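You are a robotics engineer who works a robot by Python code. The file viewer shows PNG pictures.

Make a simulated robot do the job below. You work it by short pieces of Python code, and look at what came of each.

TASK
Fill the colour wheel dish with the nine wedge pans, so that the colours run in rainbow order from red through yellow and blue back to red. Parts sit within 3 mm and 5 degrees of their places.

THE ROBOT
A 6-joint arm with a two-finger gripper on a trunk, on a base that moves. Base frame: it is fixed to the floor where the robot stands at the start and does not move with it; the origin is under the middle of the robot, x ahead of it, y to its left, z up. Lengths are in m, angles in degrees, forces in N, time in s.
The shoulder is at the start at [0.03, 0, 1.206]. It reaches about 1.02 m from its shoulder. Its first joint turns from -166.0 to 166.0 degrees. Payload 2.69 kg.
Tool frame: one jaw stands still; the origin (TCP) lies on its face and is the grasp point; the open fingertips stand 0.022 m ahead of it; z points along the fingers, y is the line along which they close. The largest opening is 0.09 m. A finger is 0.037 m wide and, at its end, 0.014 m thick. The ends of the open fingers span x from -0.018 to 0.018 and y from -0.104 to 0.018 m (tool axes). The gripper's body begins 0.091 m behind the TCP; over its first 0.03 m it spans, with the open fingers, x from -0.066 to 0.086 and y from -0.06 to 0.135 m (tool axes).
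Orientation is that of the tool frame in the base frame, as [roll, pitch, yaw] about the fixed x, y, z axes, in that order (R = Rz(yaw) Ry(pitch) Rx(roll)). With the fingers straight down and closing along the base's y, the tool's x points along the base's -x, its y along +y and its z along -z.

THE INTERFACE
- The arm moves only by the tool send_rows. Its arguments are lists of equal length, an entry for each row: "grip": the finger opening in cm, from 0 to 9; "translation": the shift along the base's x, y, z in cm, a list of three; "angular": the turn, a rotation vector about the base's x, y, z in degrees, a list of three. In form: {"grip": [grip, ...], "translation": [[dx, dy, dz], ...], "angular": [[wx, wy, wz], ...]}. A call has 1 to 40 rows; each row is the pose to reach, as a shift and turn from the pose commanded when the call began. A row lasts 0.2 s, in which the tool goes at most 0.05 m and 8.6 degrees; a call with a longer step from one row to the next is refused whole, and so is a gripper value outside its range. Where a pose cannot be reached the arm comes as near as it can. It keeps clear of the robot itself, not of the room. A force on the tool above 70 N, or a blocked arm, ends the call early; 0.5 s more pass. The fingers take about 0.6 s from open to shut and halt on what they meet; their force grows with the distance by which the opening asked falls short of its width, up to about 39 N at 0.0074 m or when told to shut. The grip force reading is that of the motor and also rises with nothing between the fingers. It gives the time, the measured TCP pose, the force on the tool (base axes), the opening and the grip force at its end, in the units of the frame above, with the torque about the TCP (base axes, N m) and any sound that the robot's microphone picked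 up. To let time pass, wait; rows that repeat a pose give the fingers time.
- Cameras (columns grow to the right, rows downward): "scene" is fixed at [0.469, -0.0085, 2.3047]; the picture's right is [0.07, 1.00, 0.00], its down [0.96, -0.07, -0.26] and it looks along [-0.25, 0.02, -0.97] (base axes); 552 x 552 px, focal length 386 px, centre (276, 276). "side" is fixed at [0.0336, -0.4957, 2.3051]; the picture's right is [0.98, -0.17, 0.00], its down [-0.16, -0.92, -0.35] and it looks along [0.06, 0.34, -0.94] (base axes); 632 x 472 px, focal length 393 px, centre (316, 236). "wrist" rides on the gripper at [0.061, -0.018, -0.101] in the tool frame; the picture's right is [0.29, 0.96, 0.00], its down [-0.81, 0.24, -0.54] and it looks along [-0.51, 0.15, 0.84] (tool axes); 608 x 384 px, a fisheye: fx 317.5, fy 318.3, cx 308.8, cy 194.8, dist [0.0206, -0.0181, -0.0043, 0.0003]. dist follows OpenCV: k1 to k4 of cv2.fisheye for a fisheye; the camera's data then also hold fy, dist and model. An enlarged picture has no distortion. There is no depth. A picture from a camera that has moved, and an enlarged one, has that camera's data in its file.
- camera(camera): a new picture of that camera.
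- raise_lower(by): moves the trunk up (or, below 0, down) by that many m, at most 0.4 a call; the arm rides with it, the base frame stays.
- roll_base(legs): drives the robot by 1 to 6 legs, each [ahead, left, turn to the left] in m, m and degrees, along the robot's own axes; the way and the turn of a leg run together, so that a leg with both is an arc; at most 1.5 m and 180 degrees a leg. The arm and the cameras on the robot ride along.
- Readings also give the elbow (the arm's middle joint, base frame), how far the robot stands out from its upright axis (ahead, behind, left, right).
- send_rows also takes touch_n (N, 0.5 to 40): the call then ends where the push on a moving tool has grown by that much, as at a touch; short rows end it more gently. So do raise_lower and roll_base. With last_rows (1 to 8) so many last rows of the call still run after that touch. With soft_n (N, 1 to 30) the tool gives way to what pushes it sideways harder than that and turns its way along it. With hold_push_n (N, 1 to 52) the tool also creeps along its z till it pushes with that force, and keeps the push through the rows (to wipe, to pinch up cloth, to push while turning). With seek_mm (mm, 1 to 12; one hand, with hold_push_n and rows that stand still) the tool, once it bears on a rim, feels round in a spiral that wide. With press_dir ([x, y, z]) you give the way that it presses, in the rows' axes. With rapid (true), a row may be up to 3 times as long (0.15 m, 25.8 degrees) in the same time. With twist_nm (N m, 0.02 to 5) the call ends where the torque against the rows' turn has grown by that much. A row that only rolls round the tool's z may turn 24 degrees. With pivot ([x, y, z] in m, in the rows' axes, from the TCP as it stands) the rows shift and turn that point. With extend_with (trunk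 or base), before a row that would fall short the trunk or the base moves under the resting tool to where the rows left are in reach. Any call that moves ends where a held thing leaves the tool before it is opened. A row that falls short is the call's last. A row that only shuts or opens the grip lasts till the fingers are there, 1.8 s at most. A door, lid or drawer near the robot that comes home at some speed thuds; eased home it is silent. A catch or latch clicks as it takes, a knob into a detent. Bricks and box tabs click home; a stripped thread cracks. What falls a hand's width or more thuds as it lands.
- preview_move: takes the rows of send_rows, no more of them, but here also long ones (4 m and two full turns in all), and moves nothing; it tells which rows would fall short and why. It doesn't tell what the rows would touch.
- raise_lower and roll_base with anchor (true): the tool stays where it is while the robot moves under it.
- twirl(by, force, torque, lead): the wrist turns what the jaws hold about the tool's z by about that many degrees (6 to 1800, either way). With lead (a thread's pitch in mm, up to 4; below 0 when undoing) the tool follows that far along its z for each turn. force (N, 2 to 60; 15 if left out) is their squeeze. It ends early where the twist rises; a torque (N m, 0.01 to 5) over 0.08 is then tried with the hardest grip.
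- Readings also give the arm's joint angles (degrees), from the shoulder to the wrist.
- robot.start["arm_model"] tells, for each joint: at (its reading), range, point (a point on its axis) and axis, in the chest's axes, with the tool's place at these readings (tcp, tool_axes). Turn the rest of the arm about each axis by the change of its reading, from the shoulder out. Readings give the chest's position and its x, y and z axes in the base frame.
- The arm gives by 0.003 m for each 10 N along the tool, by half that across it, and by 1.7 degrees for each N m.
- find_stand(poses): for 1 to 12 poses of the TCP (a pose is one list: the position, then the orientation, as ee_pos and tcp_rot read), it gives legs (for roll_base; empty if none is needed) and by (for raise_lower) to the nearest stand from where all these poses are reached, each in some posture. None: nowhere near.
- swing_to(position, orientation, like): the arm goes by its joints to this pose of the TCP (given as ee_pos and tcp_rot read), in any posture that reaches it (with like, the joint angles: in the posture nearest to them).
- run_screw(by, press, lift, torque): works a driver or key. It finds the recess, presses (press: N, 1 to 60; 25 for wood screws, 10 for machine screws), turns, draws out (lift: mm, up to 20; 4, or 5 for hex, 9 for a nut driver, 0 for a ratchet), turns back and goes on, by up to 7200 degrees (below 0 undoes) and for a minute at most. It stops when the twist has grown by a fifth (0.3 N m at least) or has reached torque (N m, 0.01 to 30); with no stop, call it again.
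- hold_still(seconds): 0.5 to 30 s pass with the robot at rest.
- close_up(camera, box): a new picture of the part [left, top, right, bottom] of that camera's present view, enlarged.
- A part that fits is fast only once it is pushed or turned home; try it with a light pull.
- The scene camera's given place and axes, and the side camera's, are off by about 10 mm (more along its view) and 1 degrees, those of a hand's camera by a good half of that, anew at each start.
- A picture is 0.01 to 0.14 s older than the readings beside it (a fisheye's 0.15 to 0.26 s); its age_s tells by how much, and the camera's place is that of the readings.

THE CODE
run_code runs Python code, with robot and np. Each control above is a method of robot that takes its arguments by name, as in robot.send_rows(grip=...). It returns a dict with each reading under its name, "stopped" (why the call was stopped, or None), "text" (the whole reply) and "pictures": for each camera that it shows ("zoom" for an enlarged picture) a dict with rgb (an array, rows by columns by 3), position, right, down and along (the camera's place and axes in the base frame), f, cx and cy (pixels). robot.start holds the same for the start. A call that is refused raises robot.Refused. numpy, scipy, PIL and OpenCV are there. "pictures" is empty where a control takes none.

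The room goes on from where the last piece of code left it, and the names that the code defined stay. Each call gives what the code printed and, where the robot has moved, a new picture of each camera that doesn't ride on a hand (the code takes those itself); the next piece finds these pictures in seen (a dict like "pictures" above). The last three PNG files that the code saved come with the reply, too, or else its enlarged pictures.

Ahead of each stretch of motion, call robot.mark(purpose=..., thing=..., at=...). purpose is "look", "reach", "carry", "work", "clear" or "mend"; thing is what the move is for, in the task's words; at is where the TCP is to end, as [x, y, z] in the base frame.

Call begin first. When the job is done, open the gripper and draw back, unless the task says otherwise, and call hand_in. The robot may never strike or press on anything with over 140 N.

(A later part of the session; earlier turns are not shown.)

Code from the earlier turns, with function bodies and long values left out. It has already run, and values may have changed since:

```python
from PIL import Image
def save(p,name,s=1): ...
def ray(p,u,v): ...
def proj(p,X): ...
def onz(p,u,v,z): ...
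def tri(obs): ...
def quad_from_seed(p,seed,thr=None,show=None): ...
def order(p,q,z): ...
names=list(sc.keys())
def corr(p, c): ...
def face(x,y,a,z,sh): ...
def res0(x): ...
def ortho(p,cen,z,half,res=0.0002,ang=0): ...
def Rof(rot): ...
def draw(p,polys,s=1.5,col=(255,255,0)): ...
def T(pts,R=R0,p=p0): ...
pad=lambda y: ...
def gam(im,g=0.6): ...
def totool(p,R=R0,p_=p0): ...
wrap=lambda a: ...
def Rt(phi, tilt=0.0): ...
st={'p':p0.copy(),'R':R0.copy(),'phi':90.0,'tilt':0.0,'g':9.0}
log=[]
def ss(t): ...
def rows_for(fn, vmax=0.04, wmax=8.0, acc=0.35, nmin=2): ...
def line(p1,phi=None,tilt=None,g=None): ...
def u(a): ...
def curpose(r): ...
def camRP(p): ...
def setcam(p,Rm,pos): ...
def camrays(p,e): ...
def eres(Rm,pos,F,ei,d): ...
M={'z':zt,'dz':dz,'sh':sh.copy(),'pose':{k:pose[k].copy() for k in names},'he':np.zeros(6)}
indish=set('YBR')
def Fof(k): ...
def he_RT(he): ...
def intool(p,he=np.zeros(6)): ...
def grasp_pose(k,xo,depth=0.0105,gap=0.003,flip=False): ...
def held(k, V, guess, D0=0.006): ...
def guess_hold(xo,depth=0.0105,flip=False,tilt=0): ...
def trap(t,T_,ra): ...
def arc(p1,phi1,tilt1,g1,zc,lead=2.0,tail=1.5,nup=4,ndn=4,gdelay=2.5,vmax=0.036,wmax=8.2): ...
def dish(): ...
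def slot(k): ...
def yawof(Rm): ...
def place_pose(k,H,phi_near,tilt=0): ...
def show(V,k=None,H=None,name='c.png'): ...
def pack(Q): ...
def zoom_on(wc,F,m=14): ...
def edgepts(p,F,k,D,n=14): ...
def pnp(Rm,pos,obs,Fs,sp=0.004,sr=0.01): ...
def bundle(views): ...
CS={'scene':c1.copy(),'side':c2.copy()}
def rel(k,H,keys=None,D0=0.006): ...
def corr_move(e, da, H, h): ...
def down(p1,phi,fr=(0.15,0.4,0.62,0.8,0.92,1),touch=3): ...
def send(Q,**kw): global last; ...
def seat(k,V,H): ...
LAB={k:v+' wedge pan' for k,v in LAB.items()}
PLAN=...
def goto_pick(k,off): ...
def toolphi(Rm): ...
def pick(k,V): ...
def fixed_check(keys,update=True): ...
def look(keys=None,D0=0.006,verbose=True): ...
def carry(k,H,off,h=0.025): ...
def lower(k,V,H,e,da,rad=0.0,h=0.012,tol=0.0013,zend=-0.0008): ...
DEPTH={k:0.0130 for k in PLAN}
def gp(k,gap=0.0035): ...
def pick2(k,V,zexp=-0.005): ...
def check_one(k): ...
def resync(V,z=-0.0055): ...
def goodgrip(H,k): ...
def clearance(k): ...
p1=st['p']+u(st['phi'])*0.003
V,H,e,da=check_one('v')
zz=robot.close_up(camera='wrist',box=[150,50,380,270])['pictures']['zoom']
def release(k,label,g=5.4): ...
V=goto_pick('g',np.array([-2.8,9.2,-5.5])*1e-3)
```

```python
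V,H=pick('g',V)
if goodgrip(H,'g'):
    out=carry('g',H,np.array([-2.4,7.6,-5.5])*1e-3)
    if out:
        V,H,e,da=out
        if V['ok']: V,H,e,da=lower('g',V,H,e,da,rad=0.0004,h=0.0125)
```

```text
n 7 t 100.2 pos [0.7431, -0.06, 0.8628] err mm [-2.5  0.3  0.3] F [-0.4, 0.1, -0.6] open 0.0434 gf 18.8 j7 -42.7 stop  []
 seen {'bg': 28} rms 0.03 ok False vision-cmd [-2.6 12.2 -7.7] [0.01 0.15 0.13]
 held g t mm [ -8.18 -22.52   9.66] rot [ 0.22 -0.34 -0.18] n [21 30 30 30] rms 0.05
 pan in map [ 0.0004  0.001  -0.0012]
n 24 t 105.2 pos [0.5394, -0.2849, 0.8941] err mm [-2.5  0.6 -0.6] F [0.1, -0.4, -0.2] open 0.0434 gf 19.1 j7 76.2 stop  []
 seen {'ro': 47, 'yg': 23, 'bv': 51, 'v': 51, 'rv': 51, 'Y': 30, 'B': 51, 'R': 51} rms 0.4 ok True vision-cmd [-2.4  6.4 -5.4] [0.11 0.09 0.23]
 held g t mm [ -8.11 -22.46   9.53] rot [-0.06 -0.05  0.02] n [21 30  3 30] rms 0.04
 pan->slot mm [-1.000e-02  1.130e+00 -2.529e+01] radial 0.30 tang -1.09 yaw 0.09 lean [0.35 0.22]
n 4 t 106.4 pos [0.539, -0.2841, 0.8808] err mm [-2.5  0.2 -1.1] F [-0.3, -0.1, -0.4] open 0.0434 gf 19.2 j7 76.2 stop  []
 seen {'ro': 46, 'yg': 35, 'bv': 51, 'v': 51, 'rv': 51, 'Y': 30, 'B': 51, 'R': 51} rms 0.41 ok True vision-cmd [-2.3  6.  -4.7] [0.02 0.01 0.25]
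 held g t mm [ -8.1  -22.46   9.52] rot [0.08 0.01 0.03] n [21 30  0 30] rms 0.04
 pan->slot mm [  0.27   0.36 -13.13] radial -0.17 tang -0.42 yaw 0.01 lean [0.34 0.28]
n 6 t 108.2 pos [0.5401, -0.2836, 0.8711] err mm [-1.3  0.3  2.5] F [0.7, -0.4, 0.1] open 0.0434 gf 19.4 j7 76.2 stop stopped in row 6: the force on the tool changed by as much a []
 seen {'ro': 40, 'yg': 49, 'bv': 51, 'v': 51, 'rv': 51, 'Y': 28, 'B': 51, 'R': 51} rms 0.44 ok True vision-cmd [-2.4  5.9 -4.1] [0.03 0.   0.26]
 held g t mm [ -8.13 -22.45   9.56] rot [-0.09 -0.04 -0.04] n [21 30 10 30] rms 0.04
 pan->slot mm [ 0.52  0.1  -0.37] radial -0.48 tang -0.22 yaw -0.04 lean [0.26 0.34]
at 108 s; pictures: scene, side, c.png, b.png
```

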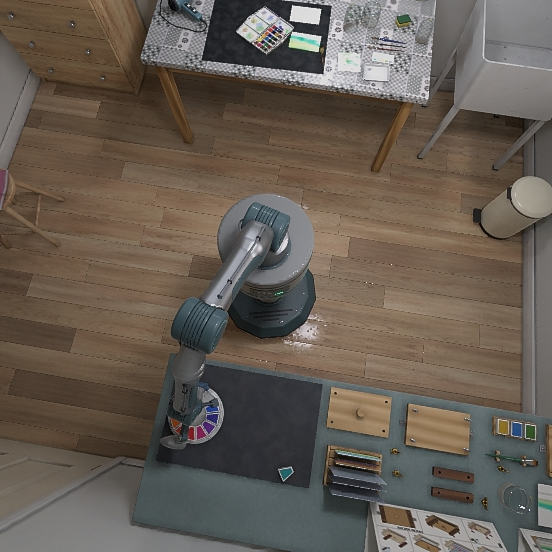

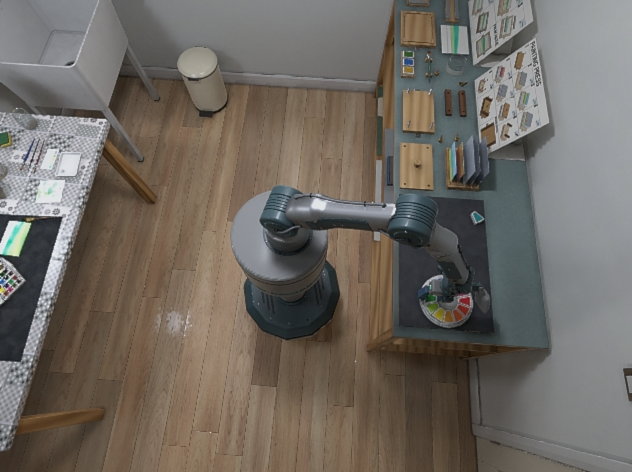

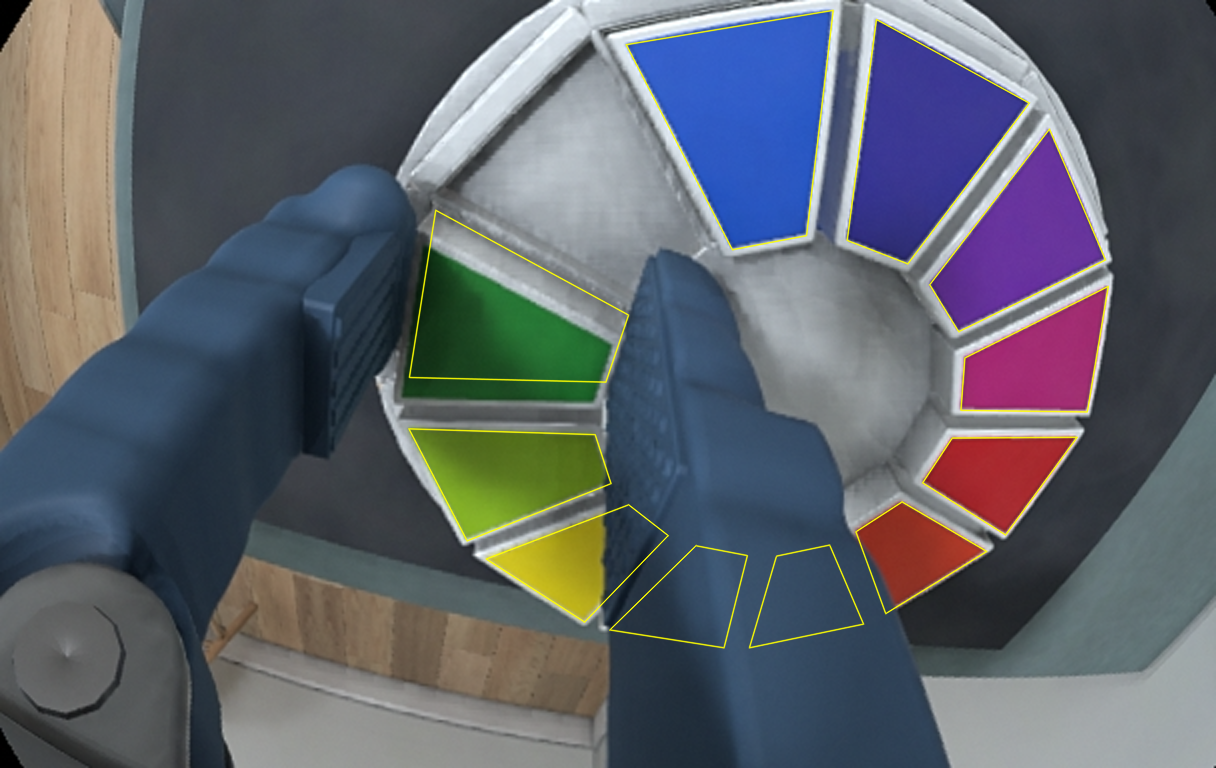

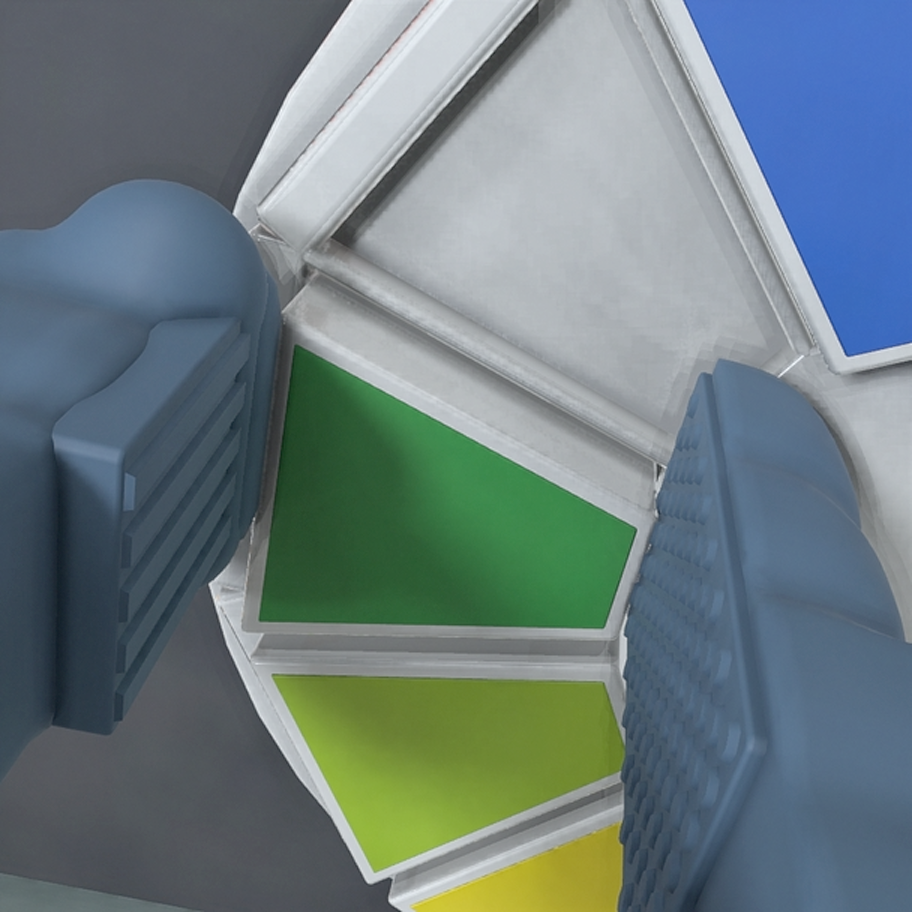

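```python
seat('g',V,H); resync(V,-0.0053)
release('g',LAB['g'])
print(gp('bg'))
V=goto_pick('bg',np.array([-3.4,10.8,-6.0])*1e-3)
fixed_check(['g','yg','Y']);
```

```text
n 2 t 109.7 pos [0.5424, -0.2846, 0.8719] err mm [-1.9  0.   0.6] F [-0.9, 0.1, 0.5] open 0.0535 gf 0.0 j7 76.3 stop  []
(array([ 0.80096018, -0.01281591,  0.85691546]), np.float64(-70.20457689976867))
n 17 t 114.2 pos [0.802, -0.0222, 0.8835] err mm [-2.4  1.4  1.6] F [0.1, -0.2, 0.4] open 0.0568 gf 0.0 j7 159.1 stop  []
 seen {'bg': 51} rms 0.05 ok False vision-cmd [-2.8 11.  -4.7] [-0.24 -0.08  0.22]
 to go [ -0.6  -0.2 -20.3] yaw 0.18
g cams 2 n 103 moved mm [-0.23 -0.47] dz -0.2 | off slot radial 0.54 tang 0.63 yaw 0.07
yg cams 2 n 103 moved mm [-0.02  0.01] dz -0.2 | off slot radial 0.48 tang 0.20 yaw 0.02
Y cams 2 n 103 moved mm [ 0.01 -0.06] dz -0.2
at 114 s; pictures: scene, side, c.png
```

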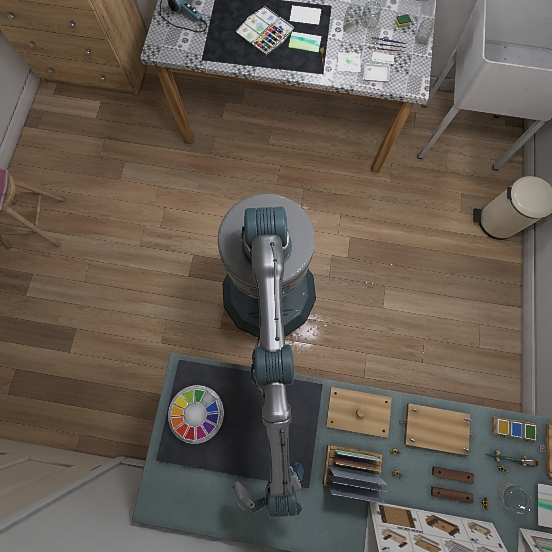

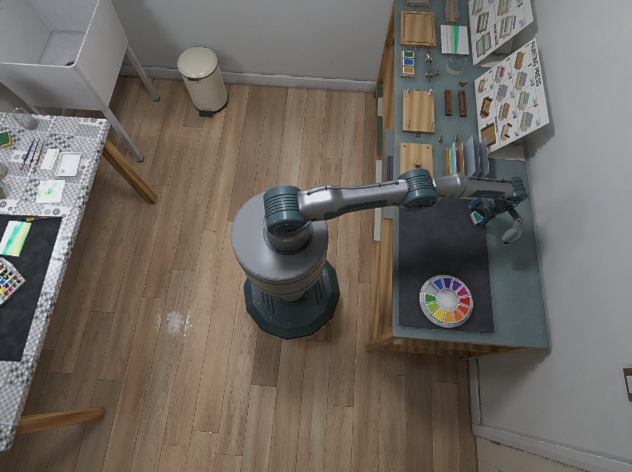

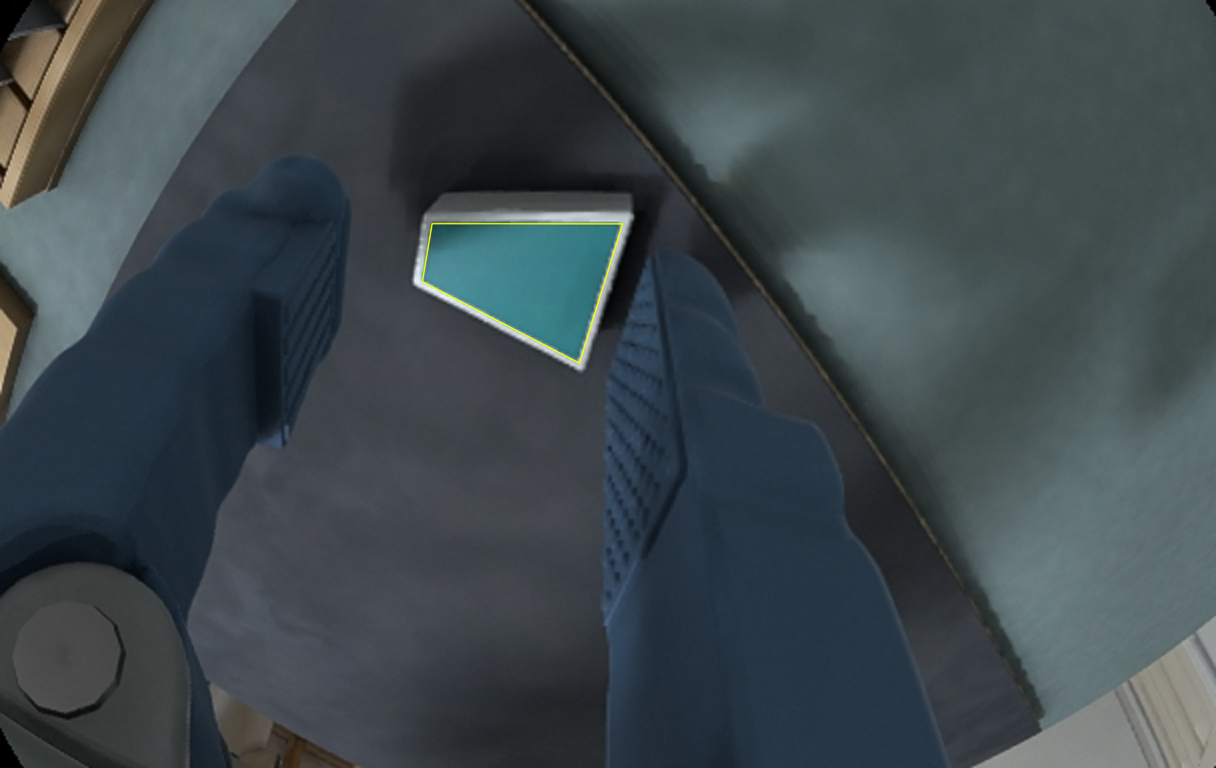

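```python
V,H=pick('bg',V)
if goodgrip(H,'bg'):
    out=carry('bg',H,np.array([-2.6,7.6,-5.2])*1e-3)
    if out:
        V,H,e,da=out
        if V['ok']: V,H,e,da=lower('bg',V,H,e,da,rad=-0.0004,h=0.013)
```

```text
n 7 t 116.2 pos [0.8, -0.0211, 0.862] err mm [-2.9  0.3  0.3] F [0.2, 0.3, 0.7] open 0.0437 gf 19.1 j7 158.7 stop  []
 held bg t mm [  2.37 -22.57   8.84] rot [ 0.07  0.39 -0.09] n [ 0 30 30 25] rms 0.06
 pan in map [ 0.0008 -0.0036  0.0009]
at 116 s; pictures: scene, side, b.png
```

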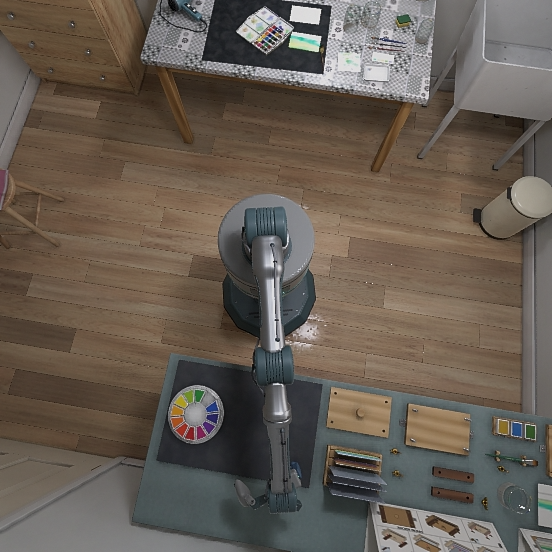

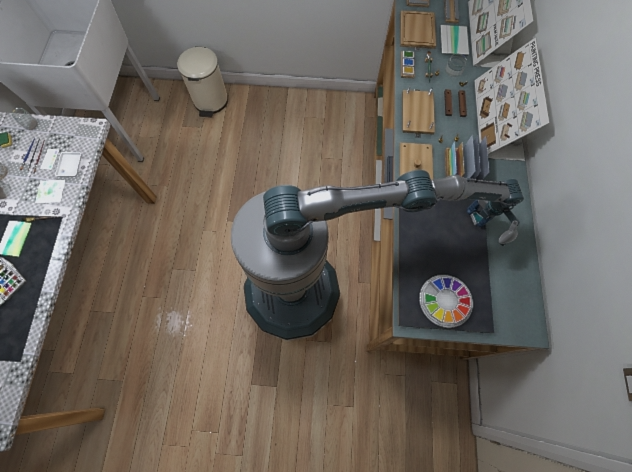

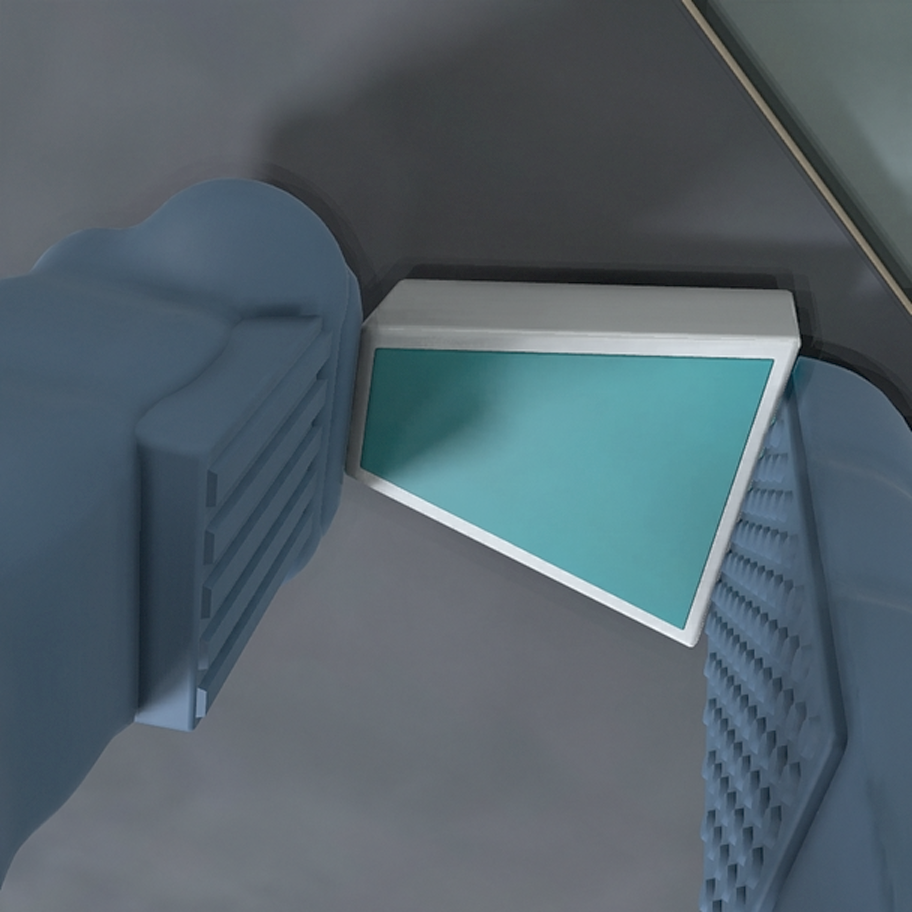

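```python
out=carry('bg',H,np.array([-2.6,7.6,-5.2])*1e-3)
if out:
    V,H,e,da=out
    if V['ok']: V,H,e,da=lower('bg',V,H,e,da,rad=-0.0004,h=0.013)
```

```text
n 32 t 123.7 pos [0.517, -0.2419, 0.8946] err mm [-2.8  0.   1. ] F [-0.2, -0.1, -0.6] open 0.0437 gf 18.7 j7 -71.6 stop  []
 seen {'yo': 26, 'ro': 51, 'yg': 29, 'o': 51, 'bv': 30, 'g': 51, 'Y': 18, 'B': 24, 'R': 50} rms 0.26 ok True vision-cmd [-4.8  8.2 -4.5] [0.11 0.28 0.09]
 held bg t mm [  2.21 -22.53   9.19] rot [ 0.07 -0.22  0.04] n [21 30  1 30] rms 0.05
 pan->slot mm [  2.3   -0.69 -25.2 ] radial -2.13 tang -1.11 yaw 0.25 lean [0.29 0.11]
n 4 t 125.1 pos [0.52, -0.2419, 0.8818] err mm [-2.3  1.1  0.4] F [0.3, 0.4, -0.9] open 0.0437 gf 18.8 j7 -72.1 stop  []
 seen {'yo': 23, 'ro': 51, 'yg': 25, 'o': 51, 'bv': 32, 'v': 10, 'g': 51, 'Y': 15, 'B': 27, 'R': 51} rms 0.28 ok True vision-cmd [-3.1  9.6 -5.5] [0.17 0.37 0.36]
 held bg t mm [  2.22 -22.53   9.17] rot [0.02 0.01 0.  ] n [20 30  8 30] rms 0.06
 pan->slot mm [ -1.99  -1.14 -12.03] radial 0.62 tang 2.21 yaw -0.27 lean [0.38 0.07]
PAUSED
at 125 s; pictures: scene, side, c.png
```

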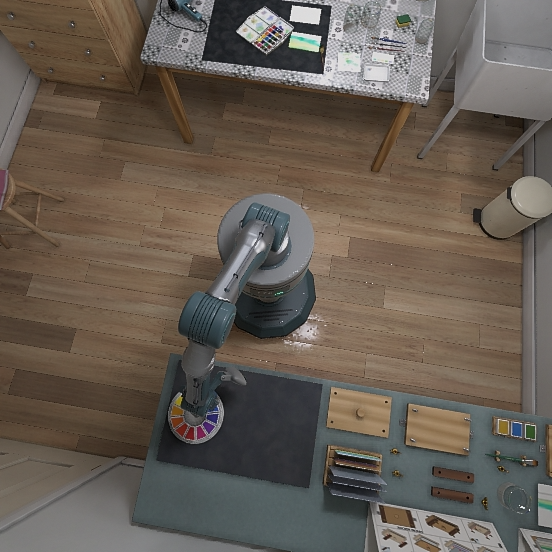

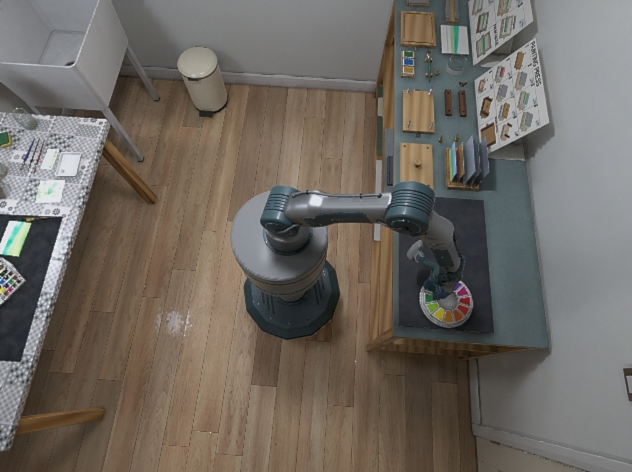

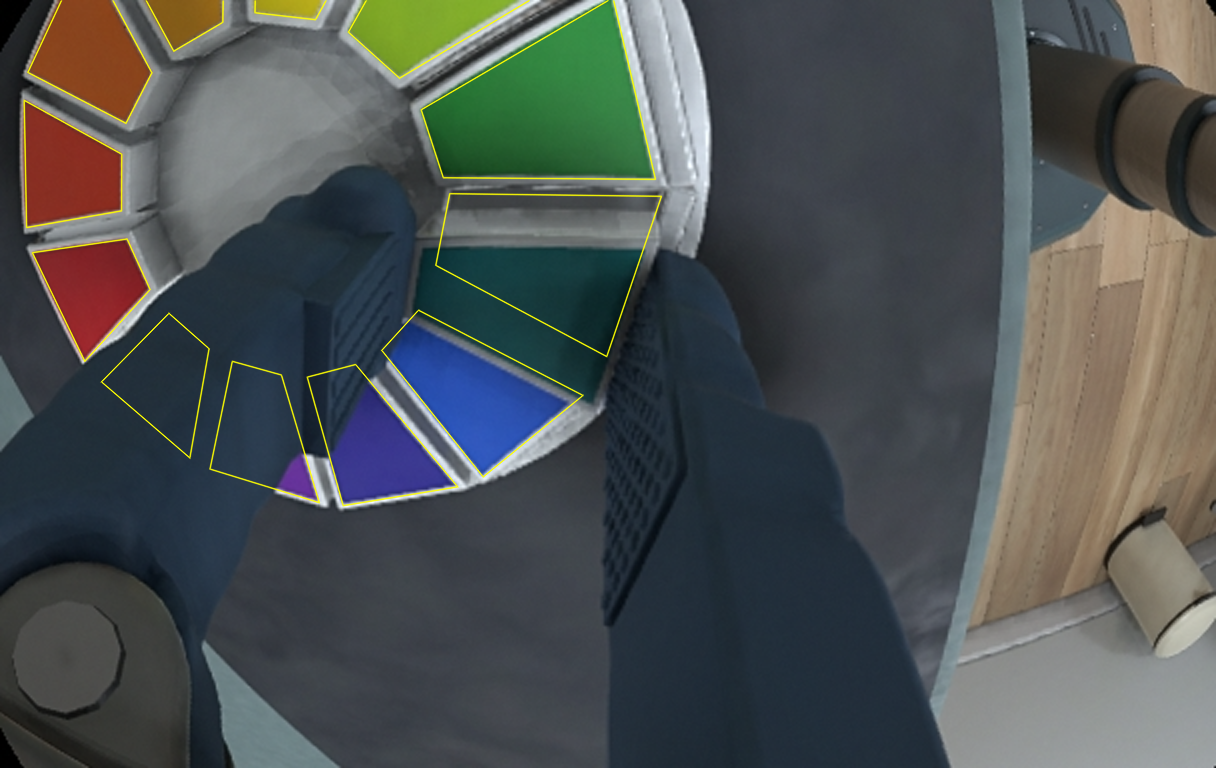

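```python
b=u(slot('bg')[1])*-0.0004
p1,phi=corr_move((e+b)*[0.9,0.9,1],da*0.5,H,0.0112)
send([((st['p']+p1)/2,phi,0,4.0),(p1,phi,0,4.0)],touch_n=4)
V,H,e,da=rel('bg',H)
if V['ok'] and np.linalg.norm((e+b)[:2])<0.0012:
    V,H,e,da=lower('bg',V,H,e,da,rad=-0.0004,h=0.013)
```

```text
n 2 t 125.9 pos [0.5183, -0.244, 0.8808] err mm [-2.5  0.2  0.2] F [0.2, 0.0, 0.1] open 0.0437 gf 19.0 j7 -72.4 stop  []
 seen {'yo': 24, 'ro': 51, 'yg': 28, 'o': 51, 'bv': 32, 'v': 11, 'g': 51, 'Y': 16, 'B': 30, 'R': 49} rms 0.28 ok True vision-cmd [-2.7  9.8 -5.1] [0.17 0.35 0.5 ]
 held bg t mm [  2.22 -22.53   9.19] rot [-0.01 -0.01 -0.01] n [21 30  7 30] rms 0.06
 pan->slot mm [ -0.95  -0.13 -11.54] radial 0.58 tang 0.76 yaw -0.28 lean [0.36 0.05]
n 6 t 127.6 pos [0.5176, -0.2427, 0.8732] err mm [-2.7  1.8  4.5] F [-0.8, -0.7, -0.4] open 0.0437 gf 19.2 j7 -72.4 stop stopped in row 6: the force on the tool changed by as much a []
 seen {'yo': 26, 'ro': 51, 'yg': 25, 'o': 51, 'bv': 35, 'v': 12, 'g': 51, 'Y': 17, 'B': 42, 'R': 45} rms 0.28 ok True vision-cmd [-2.4  9.3 -0.8] [0.18 0.38 0.62]
 held bg t mm [  2.21 -22.53   9.19] rot [ 0.01 -0.01  0.  ] n [21 30 10 30] rms 0.06
 pan->slot mm [-0.68  0.65 -4.  ] radial 0.94 tang 0.01 yaw -0.27 lean [0.37 0.04]
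at 128 s; pictures: scene, side, c.png, b.png
```

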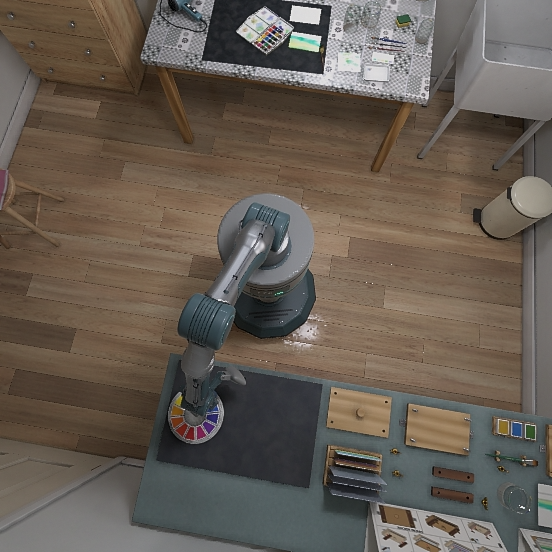

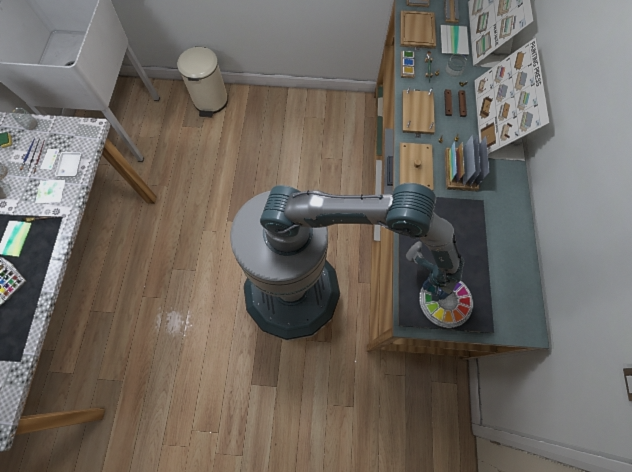

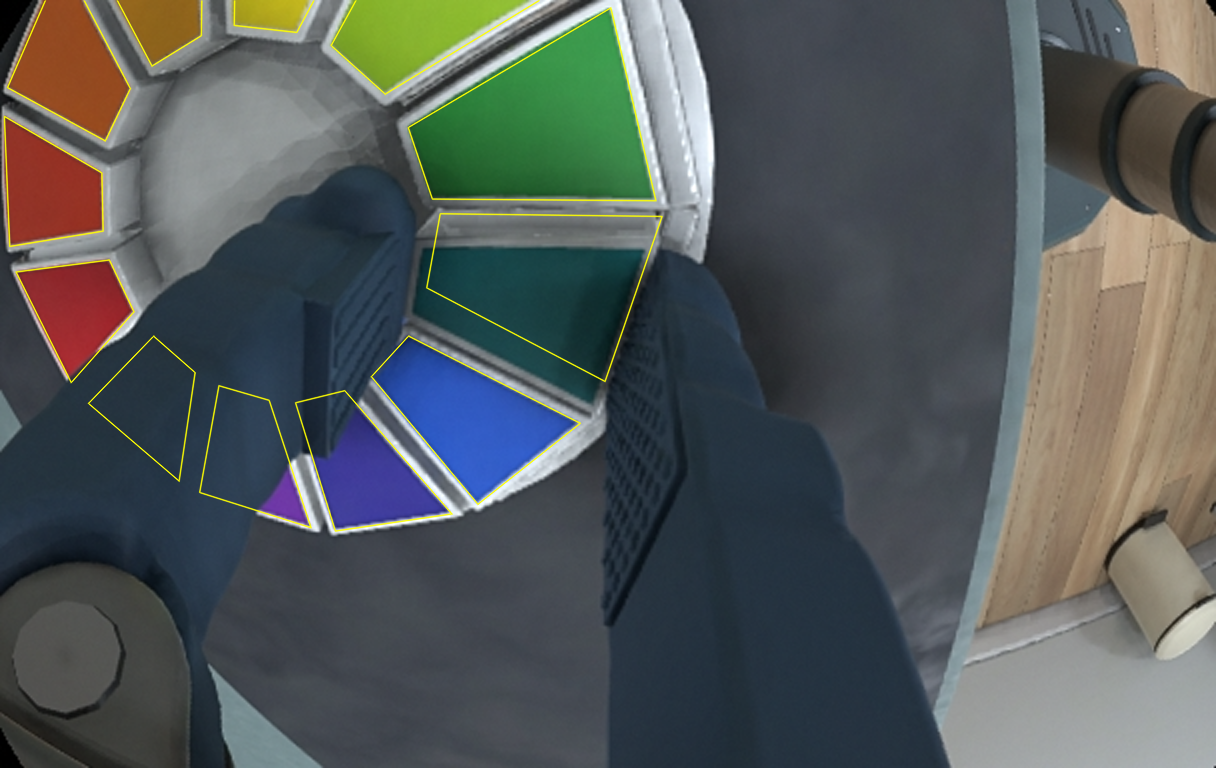

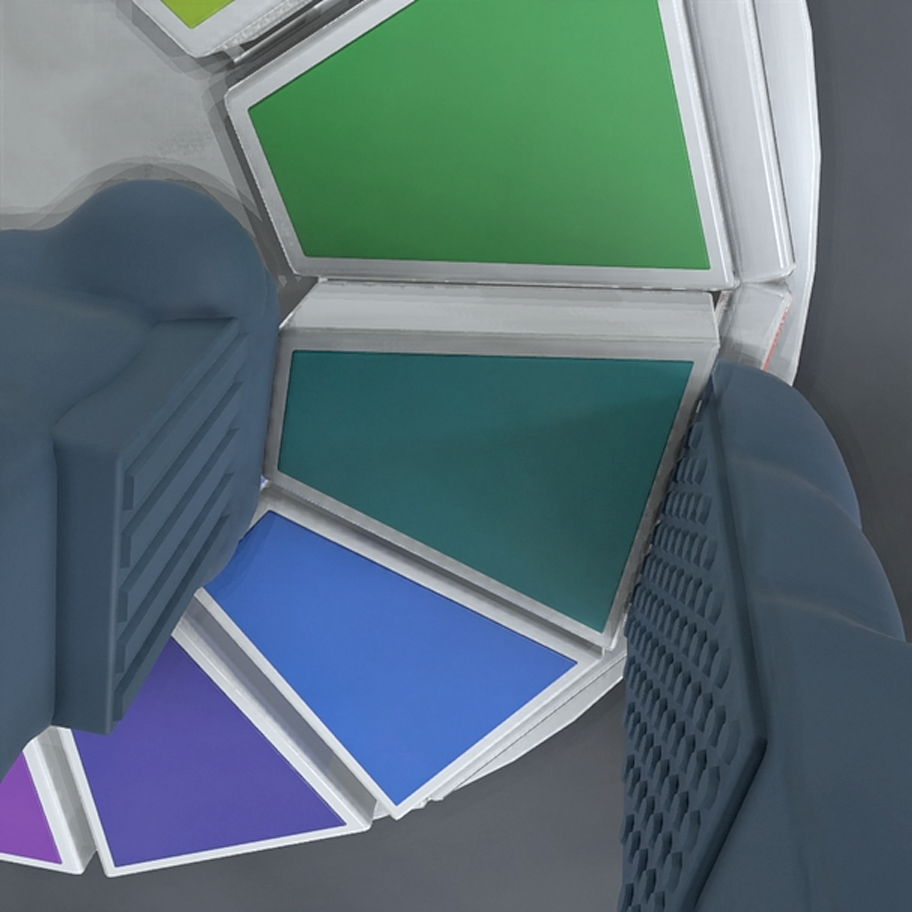

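```python
seat('bg',V,H); resync(V,-0.0053)
release('bg',LAB['bg'])
V,H,e,da=check_one('bg')
zz=robot.close_up(camera='wrist',box=[150,50,380,270])['pictures']['zoom']; Image.fromarray(gam(draw(zz,[],1.5),0.7)).save('b.png')
```

```text
n 2 t 128.6 pos [0.516, -0.2421, 0.8751] err mm [-2.2  0.3  0.4] F [-0.6, 0.0, 0.0] open 0.0535 gf 0.0 j7 -72.4 stop  []
 seen {'yo': 26, 'ro': 51, 'yg': 26, 'o': 51, 'bv': 43, 'v': 18, 'g': 51, 'Y': 18, 'B': 44, 'R': 33} rms 0.29 ok True vision-cmd [-1.3  7.7 -6.9] [0.25 0.41 0.63]
 seen {'yo': 26, 'ro': 51, 'yg': 26, 'o': 51, 'bv': 43, 'v': 18, 'g': 51, 'Y': 18, 'B': 51, 'R': 33} rms 0.29 ok True vision-cmd [-1.3  7.7 -6.9] [0.25 0.41 0.63]
 held bg t mm [  1.98 -22.98   9.95] rot [ 1.16  0.41 -0.12] n [21 30  5 30] rms 0.06
 pan->slot mm [-0.43  0.54 -3.07] radial 0.68 tang -0.09 yaw -0.40 lean [-0.55  1.1 ]
at 129 s; pictures: scene, side, b.png
```

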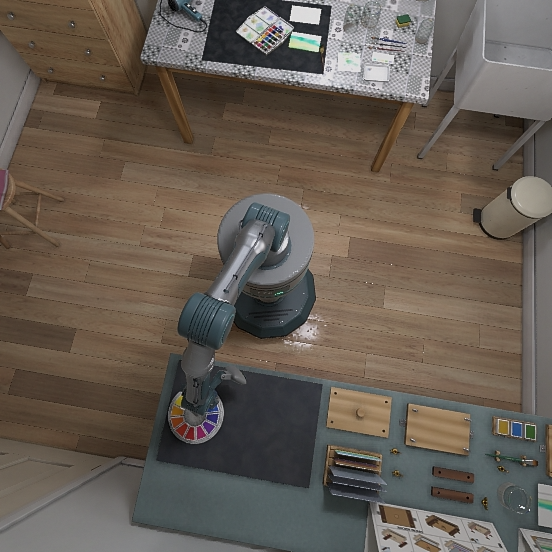

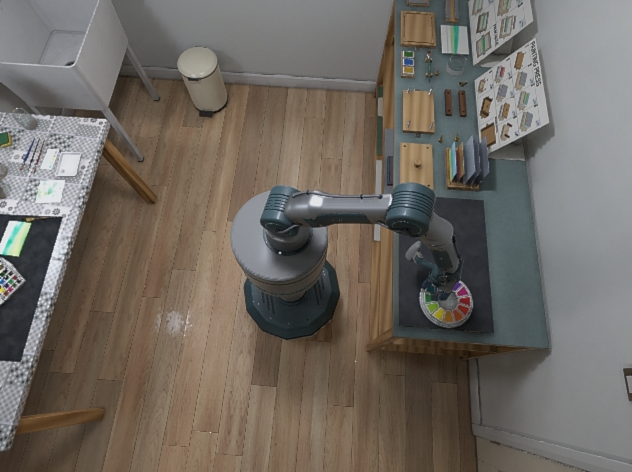

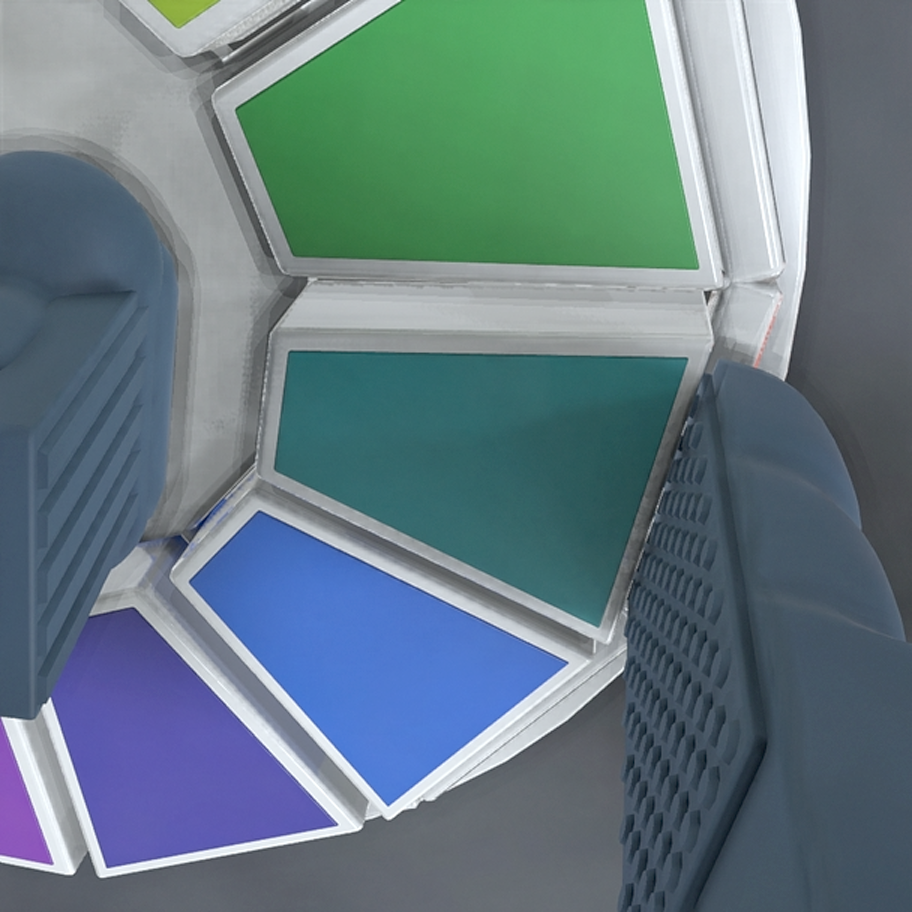

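```python
V,H,e,da=check_one('bg')
print(V['w']['age_s'])
```

```text
seen {'yo': 26, 'ro': 51, 'yg': 26, 'o': 51, 'bv': 43, 'v': 18, 'g': 51, 'Y': 18, 'B': 51, 'R': 33} rms 0.29 ok True vision-cmd [-1.3  7.7 -6.9] [0.25 0.41 0.63]
 seen {'yo': 26, 'ro': 51, 'yg': 26, 'o': 51, 'bv': 43, 'v': 18, 'g': 51, 'Y': 18, 'B': 48, 'R': 33} rms 0.29 ok True vision-cmd [-1.3  7.7 -6.9] [0.25 0.41 0.63]
 held bg t mm [  1.99 -22.97   9.92] rot [ 1.14  0.42 -0.  ] n [21 30  7 30] rms 0.06
 pan->slot mm [-0.4   0.53 -3.1 ] radial 0.66 tang -0.10 yaw -0.41 lean [-0.53  1.09]
0.227
at 129 s; pictures: 838_zoom.png, 839_zoom.png, 840_zoom.png
```

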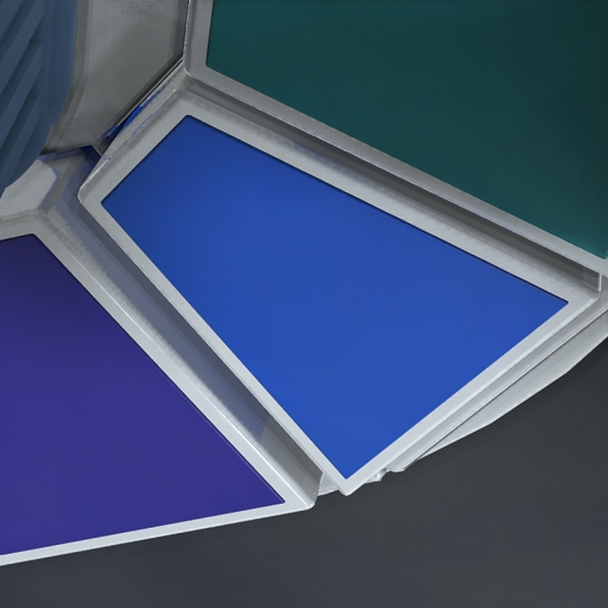

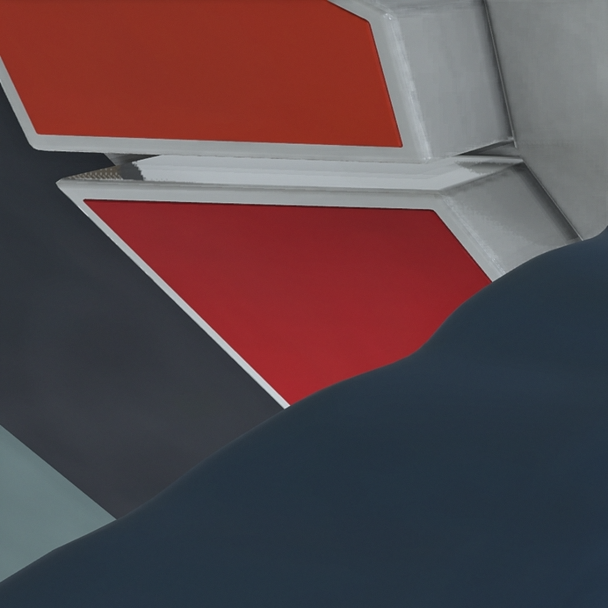

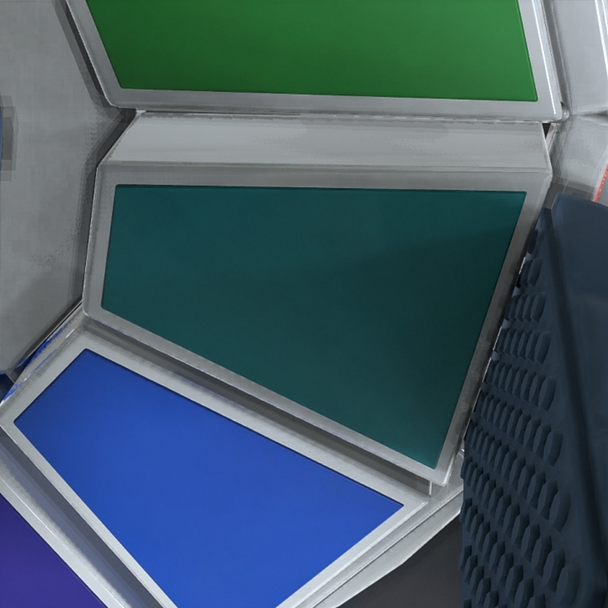

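```python
p1=st['p']+u(st['phi'])*0.004
robot.mark(purpose='clear',thing=LAB['bg'],at=p1.tolist())
send([(p1,st['phi'],0,5.7),(p1,st['phi'],0,5.7)])
V,H,e,da=check_one('bg')
zz=robot.close_up(camera='wrist',box=[150,50,380,270])['pictures']['zoom']; Image.fromarray(gam(draw(zz,[],1.5),0.7)).save('b.png')
```

```text
n 2 t 129.2 pos [0.5129, -0.2384, 0.8752] err mm [-2.4  1.2  0.5] F [0.6, 1.0, 0.0] open 0.057 gf 0.1 j7 -71.7 stop  []
 seen {'yo': 29, 'ro': 48, 'yg': 26, 'o': 51, 'bv': 39, 'v': 18, 'g': 51, 'Y': 18, 'B': 40, 'R': 34} rms 0.29 ok True vision-cmd [-3.1  8.8 -6.2] [0.29 0.49 0.09]
 seen {'yo': 29, 'ro': 48, 'yg': 26, 'o': 51, 'bv': 39, 'v': 18, 'g': 51, 'Y': 18, 'B': 40, 'R': 34} rms 0.29 ok True vision-cmd [-3.1  8.8 -6.2] [0.29 0.49 0.09]
 held bg t mm [  1.05 -28.72  13.64] rot [-0.04 -0.02 -0.14] n [21 30 30 30] rms 0.05
 pan->slot mm [-0.13 -0.18 -0.03] radial -0.04 tang 0.22 yaw -0.55 lean [ 0.01 -0.04]
at 129 s; pictures: scene, side, b.png
```

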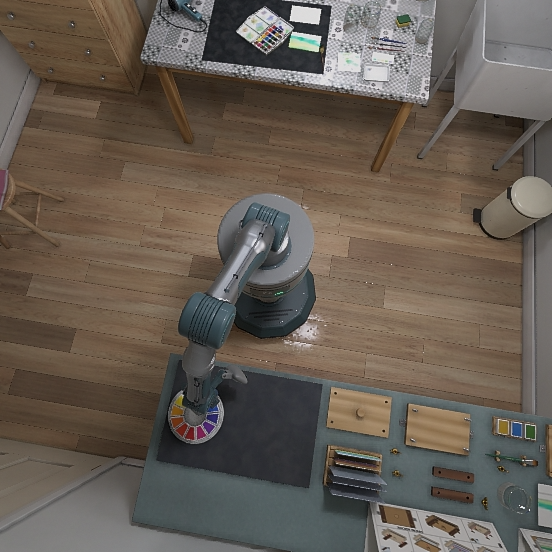

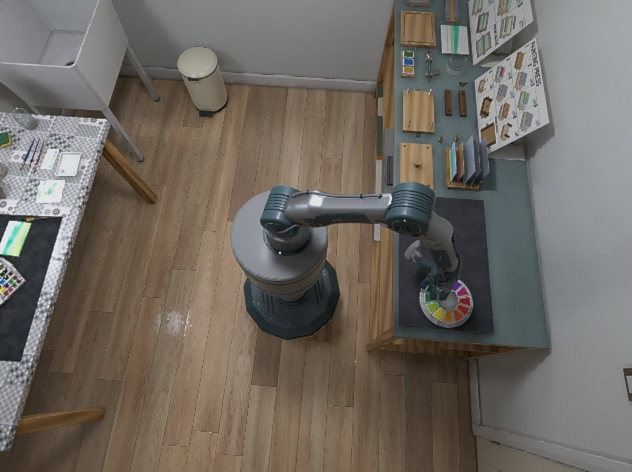

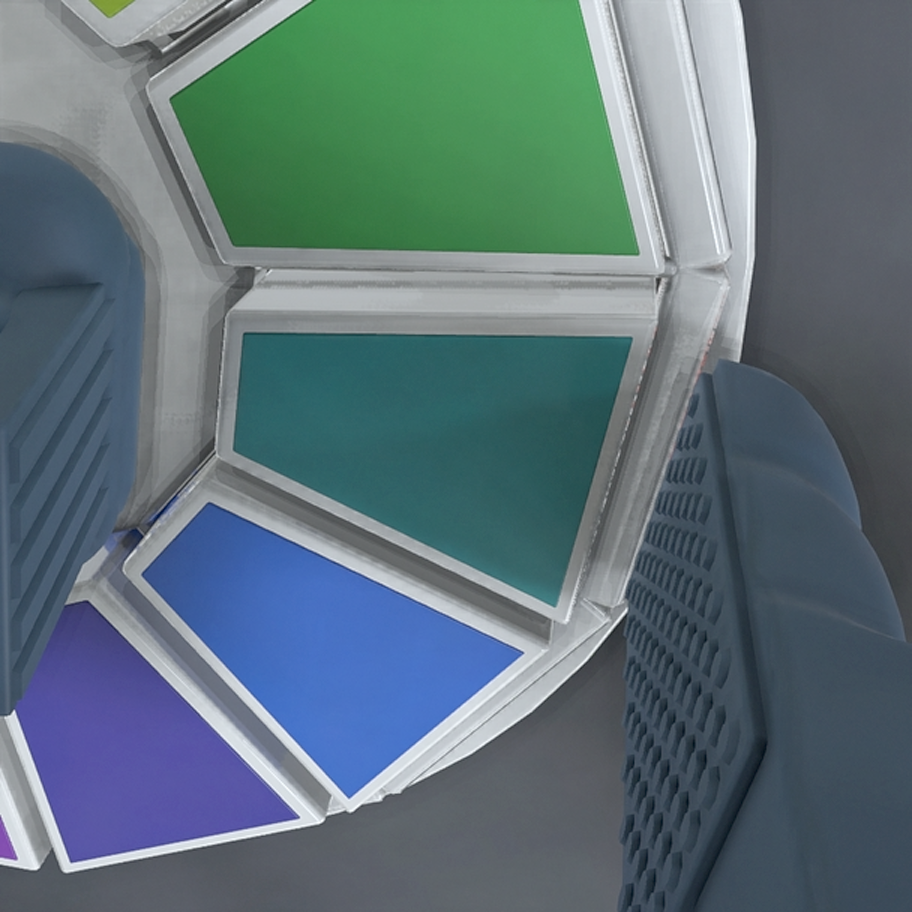

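```python
a0=dict(st); pe=np.array([0.48,-0.08,1.03]); n=11; Q=[]
for t in range(1,n+1):
    s=trap(t-2,n-2,3); p=a0['p']+s*(pe-a0['p']); p[2]=a0['p'][2]+(pe[2]-a0['p'][2])*trap(t,n-1,3)
    Q.append((p,a0['phi'],0,5.7 if t<4 else 9.0))
print(robot.preview_move(**pack(Q))['text'])
robot.mark(purpose='clear',thing='colour wheel dish',at=pe.tolist())
send(Q)
fixed_check(names);
p=corr(robot.close_up(camera='scene',box=[150,368,242,460])['pictures']['zoom'],CS['scene'])
Image.fromarray(ortho(p,dish()[0],M['z']+M['dz'],0.11,res=0.00025)).save('a.png')
save(robot.close_up(camera='side',box=[397,260,502,339])['pictures']['zoom'],'b.png',1.5)
print([l for t in log for l in t.split('\n') if any(w in l for w in('sound','thud','click','heard'))])
```

```text
every row is in reach
n 11 t 132.3 pos [0.4777, -0.0787, 1.0321] err mm [-2.3  1.3  2.1] F [0.3, -0.5, 0.0] open 0.0896 gf 0.1 j7 -55.2 stop  []
yo cams 2 n 103 moved mm [-0.02  0.  ] dz -0.3 | off slot radial -0.42 tang 0.38 yaw -0.10
ro cams 2 n 103 moved mm [-0.05 -0.  ] dz -0.1 | off slot radial -0.41 tang 0.30 yaw -0.20
yg cams 2 n 103 moved mm [-0.01 -0.01] dz -0.3 | off slot radial 0.49 tang 0.21 yaw 0.01
o cams 2 n 103 moved mm [-0.02 -0.  ] dz -0.2 | off slot radial 0.31 tang 0.53 yaw -0.01
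bv cams 2 n 103 moved mm [-0.02  0.01] dz -0.1 | off slot radial -0.15 tang -0.39 yaw 0.24
v cams 2 n 103 moved mm [-0.02  0.  ] dz -0.1 | off slot radial -0.43 tang -0.05 yaw 0.17
rv cams 2 n 103 moved mm [-0.05 -0.  ] dz -0.1 | off slot radial -0.43 tang 0.34 yaw 0.17
g cams 2 n 103 moved mm [-0.01 -0.  ] dz -0.2 | off slot radial 0.54 tang 0.63 yaw 0.03
bg cams 2 n 103 moved mm [ 0.   -0.01] dz -0.1 | off slot radial 0.02 tang -0.21 yaw 0.45
Y cams 2 n 103 moved mm [-0.01 -0.02] dz -0.2
B cams 1 n 34 moved mm [0.09 0.01] dz -0.0
R cams 2 n 103 moved mm [ 0.09 -0.  ] dz -0.1
[]
at 132 s; pictures: scene, side, a.png, b.png
```

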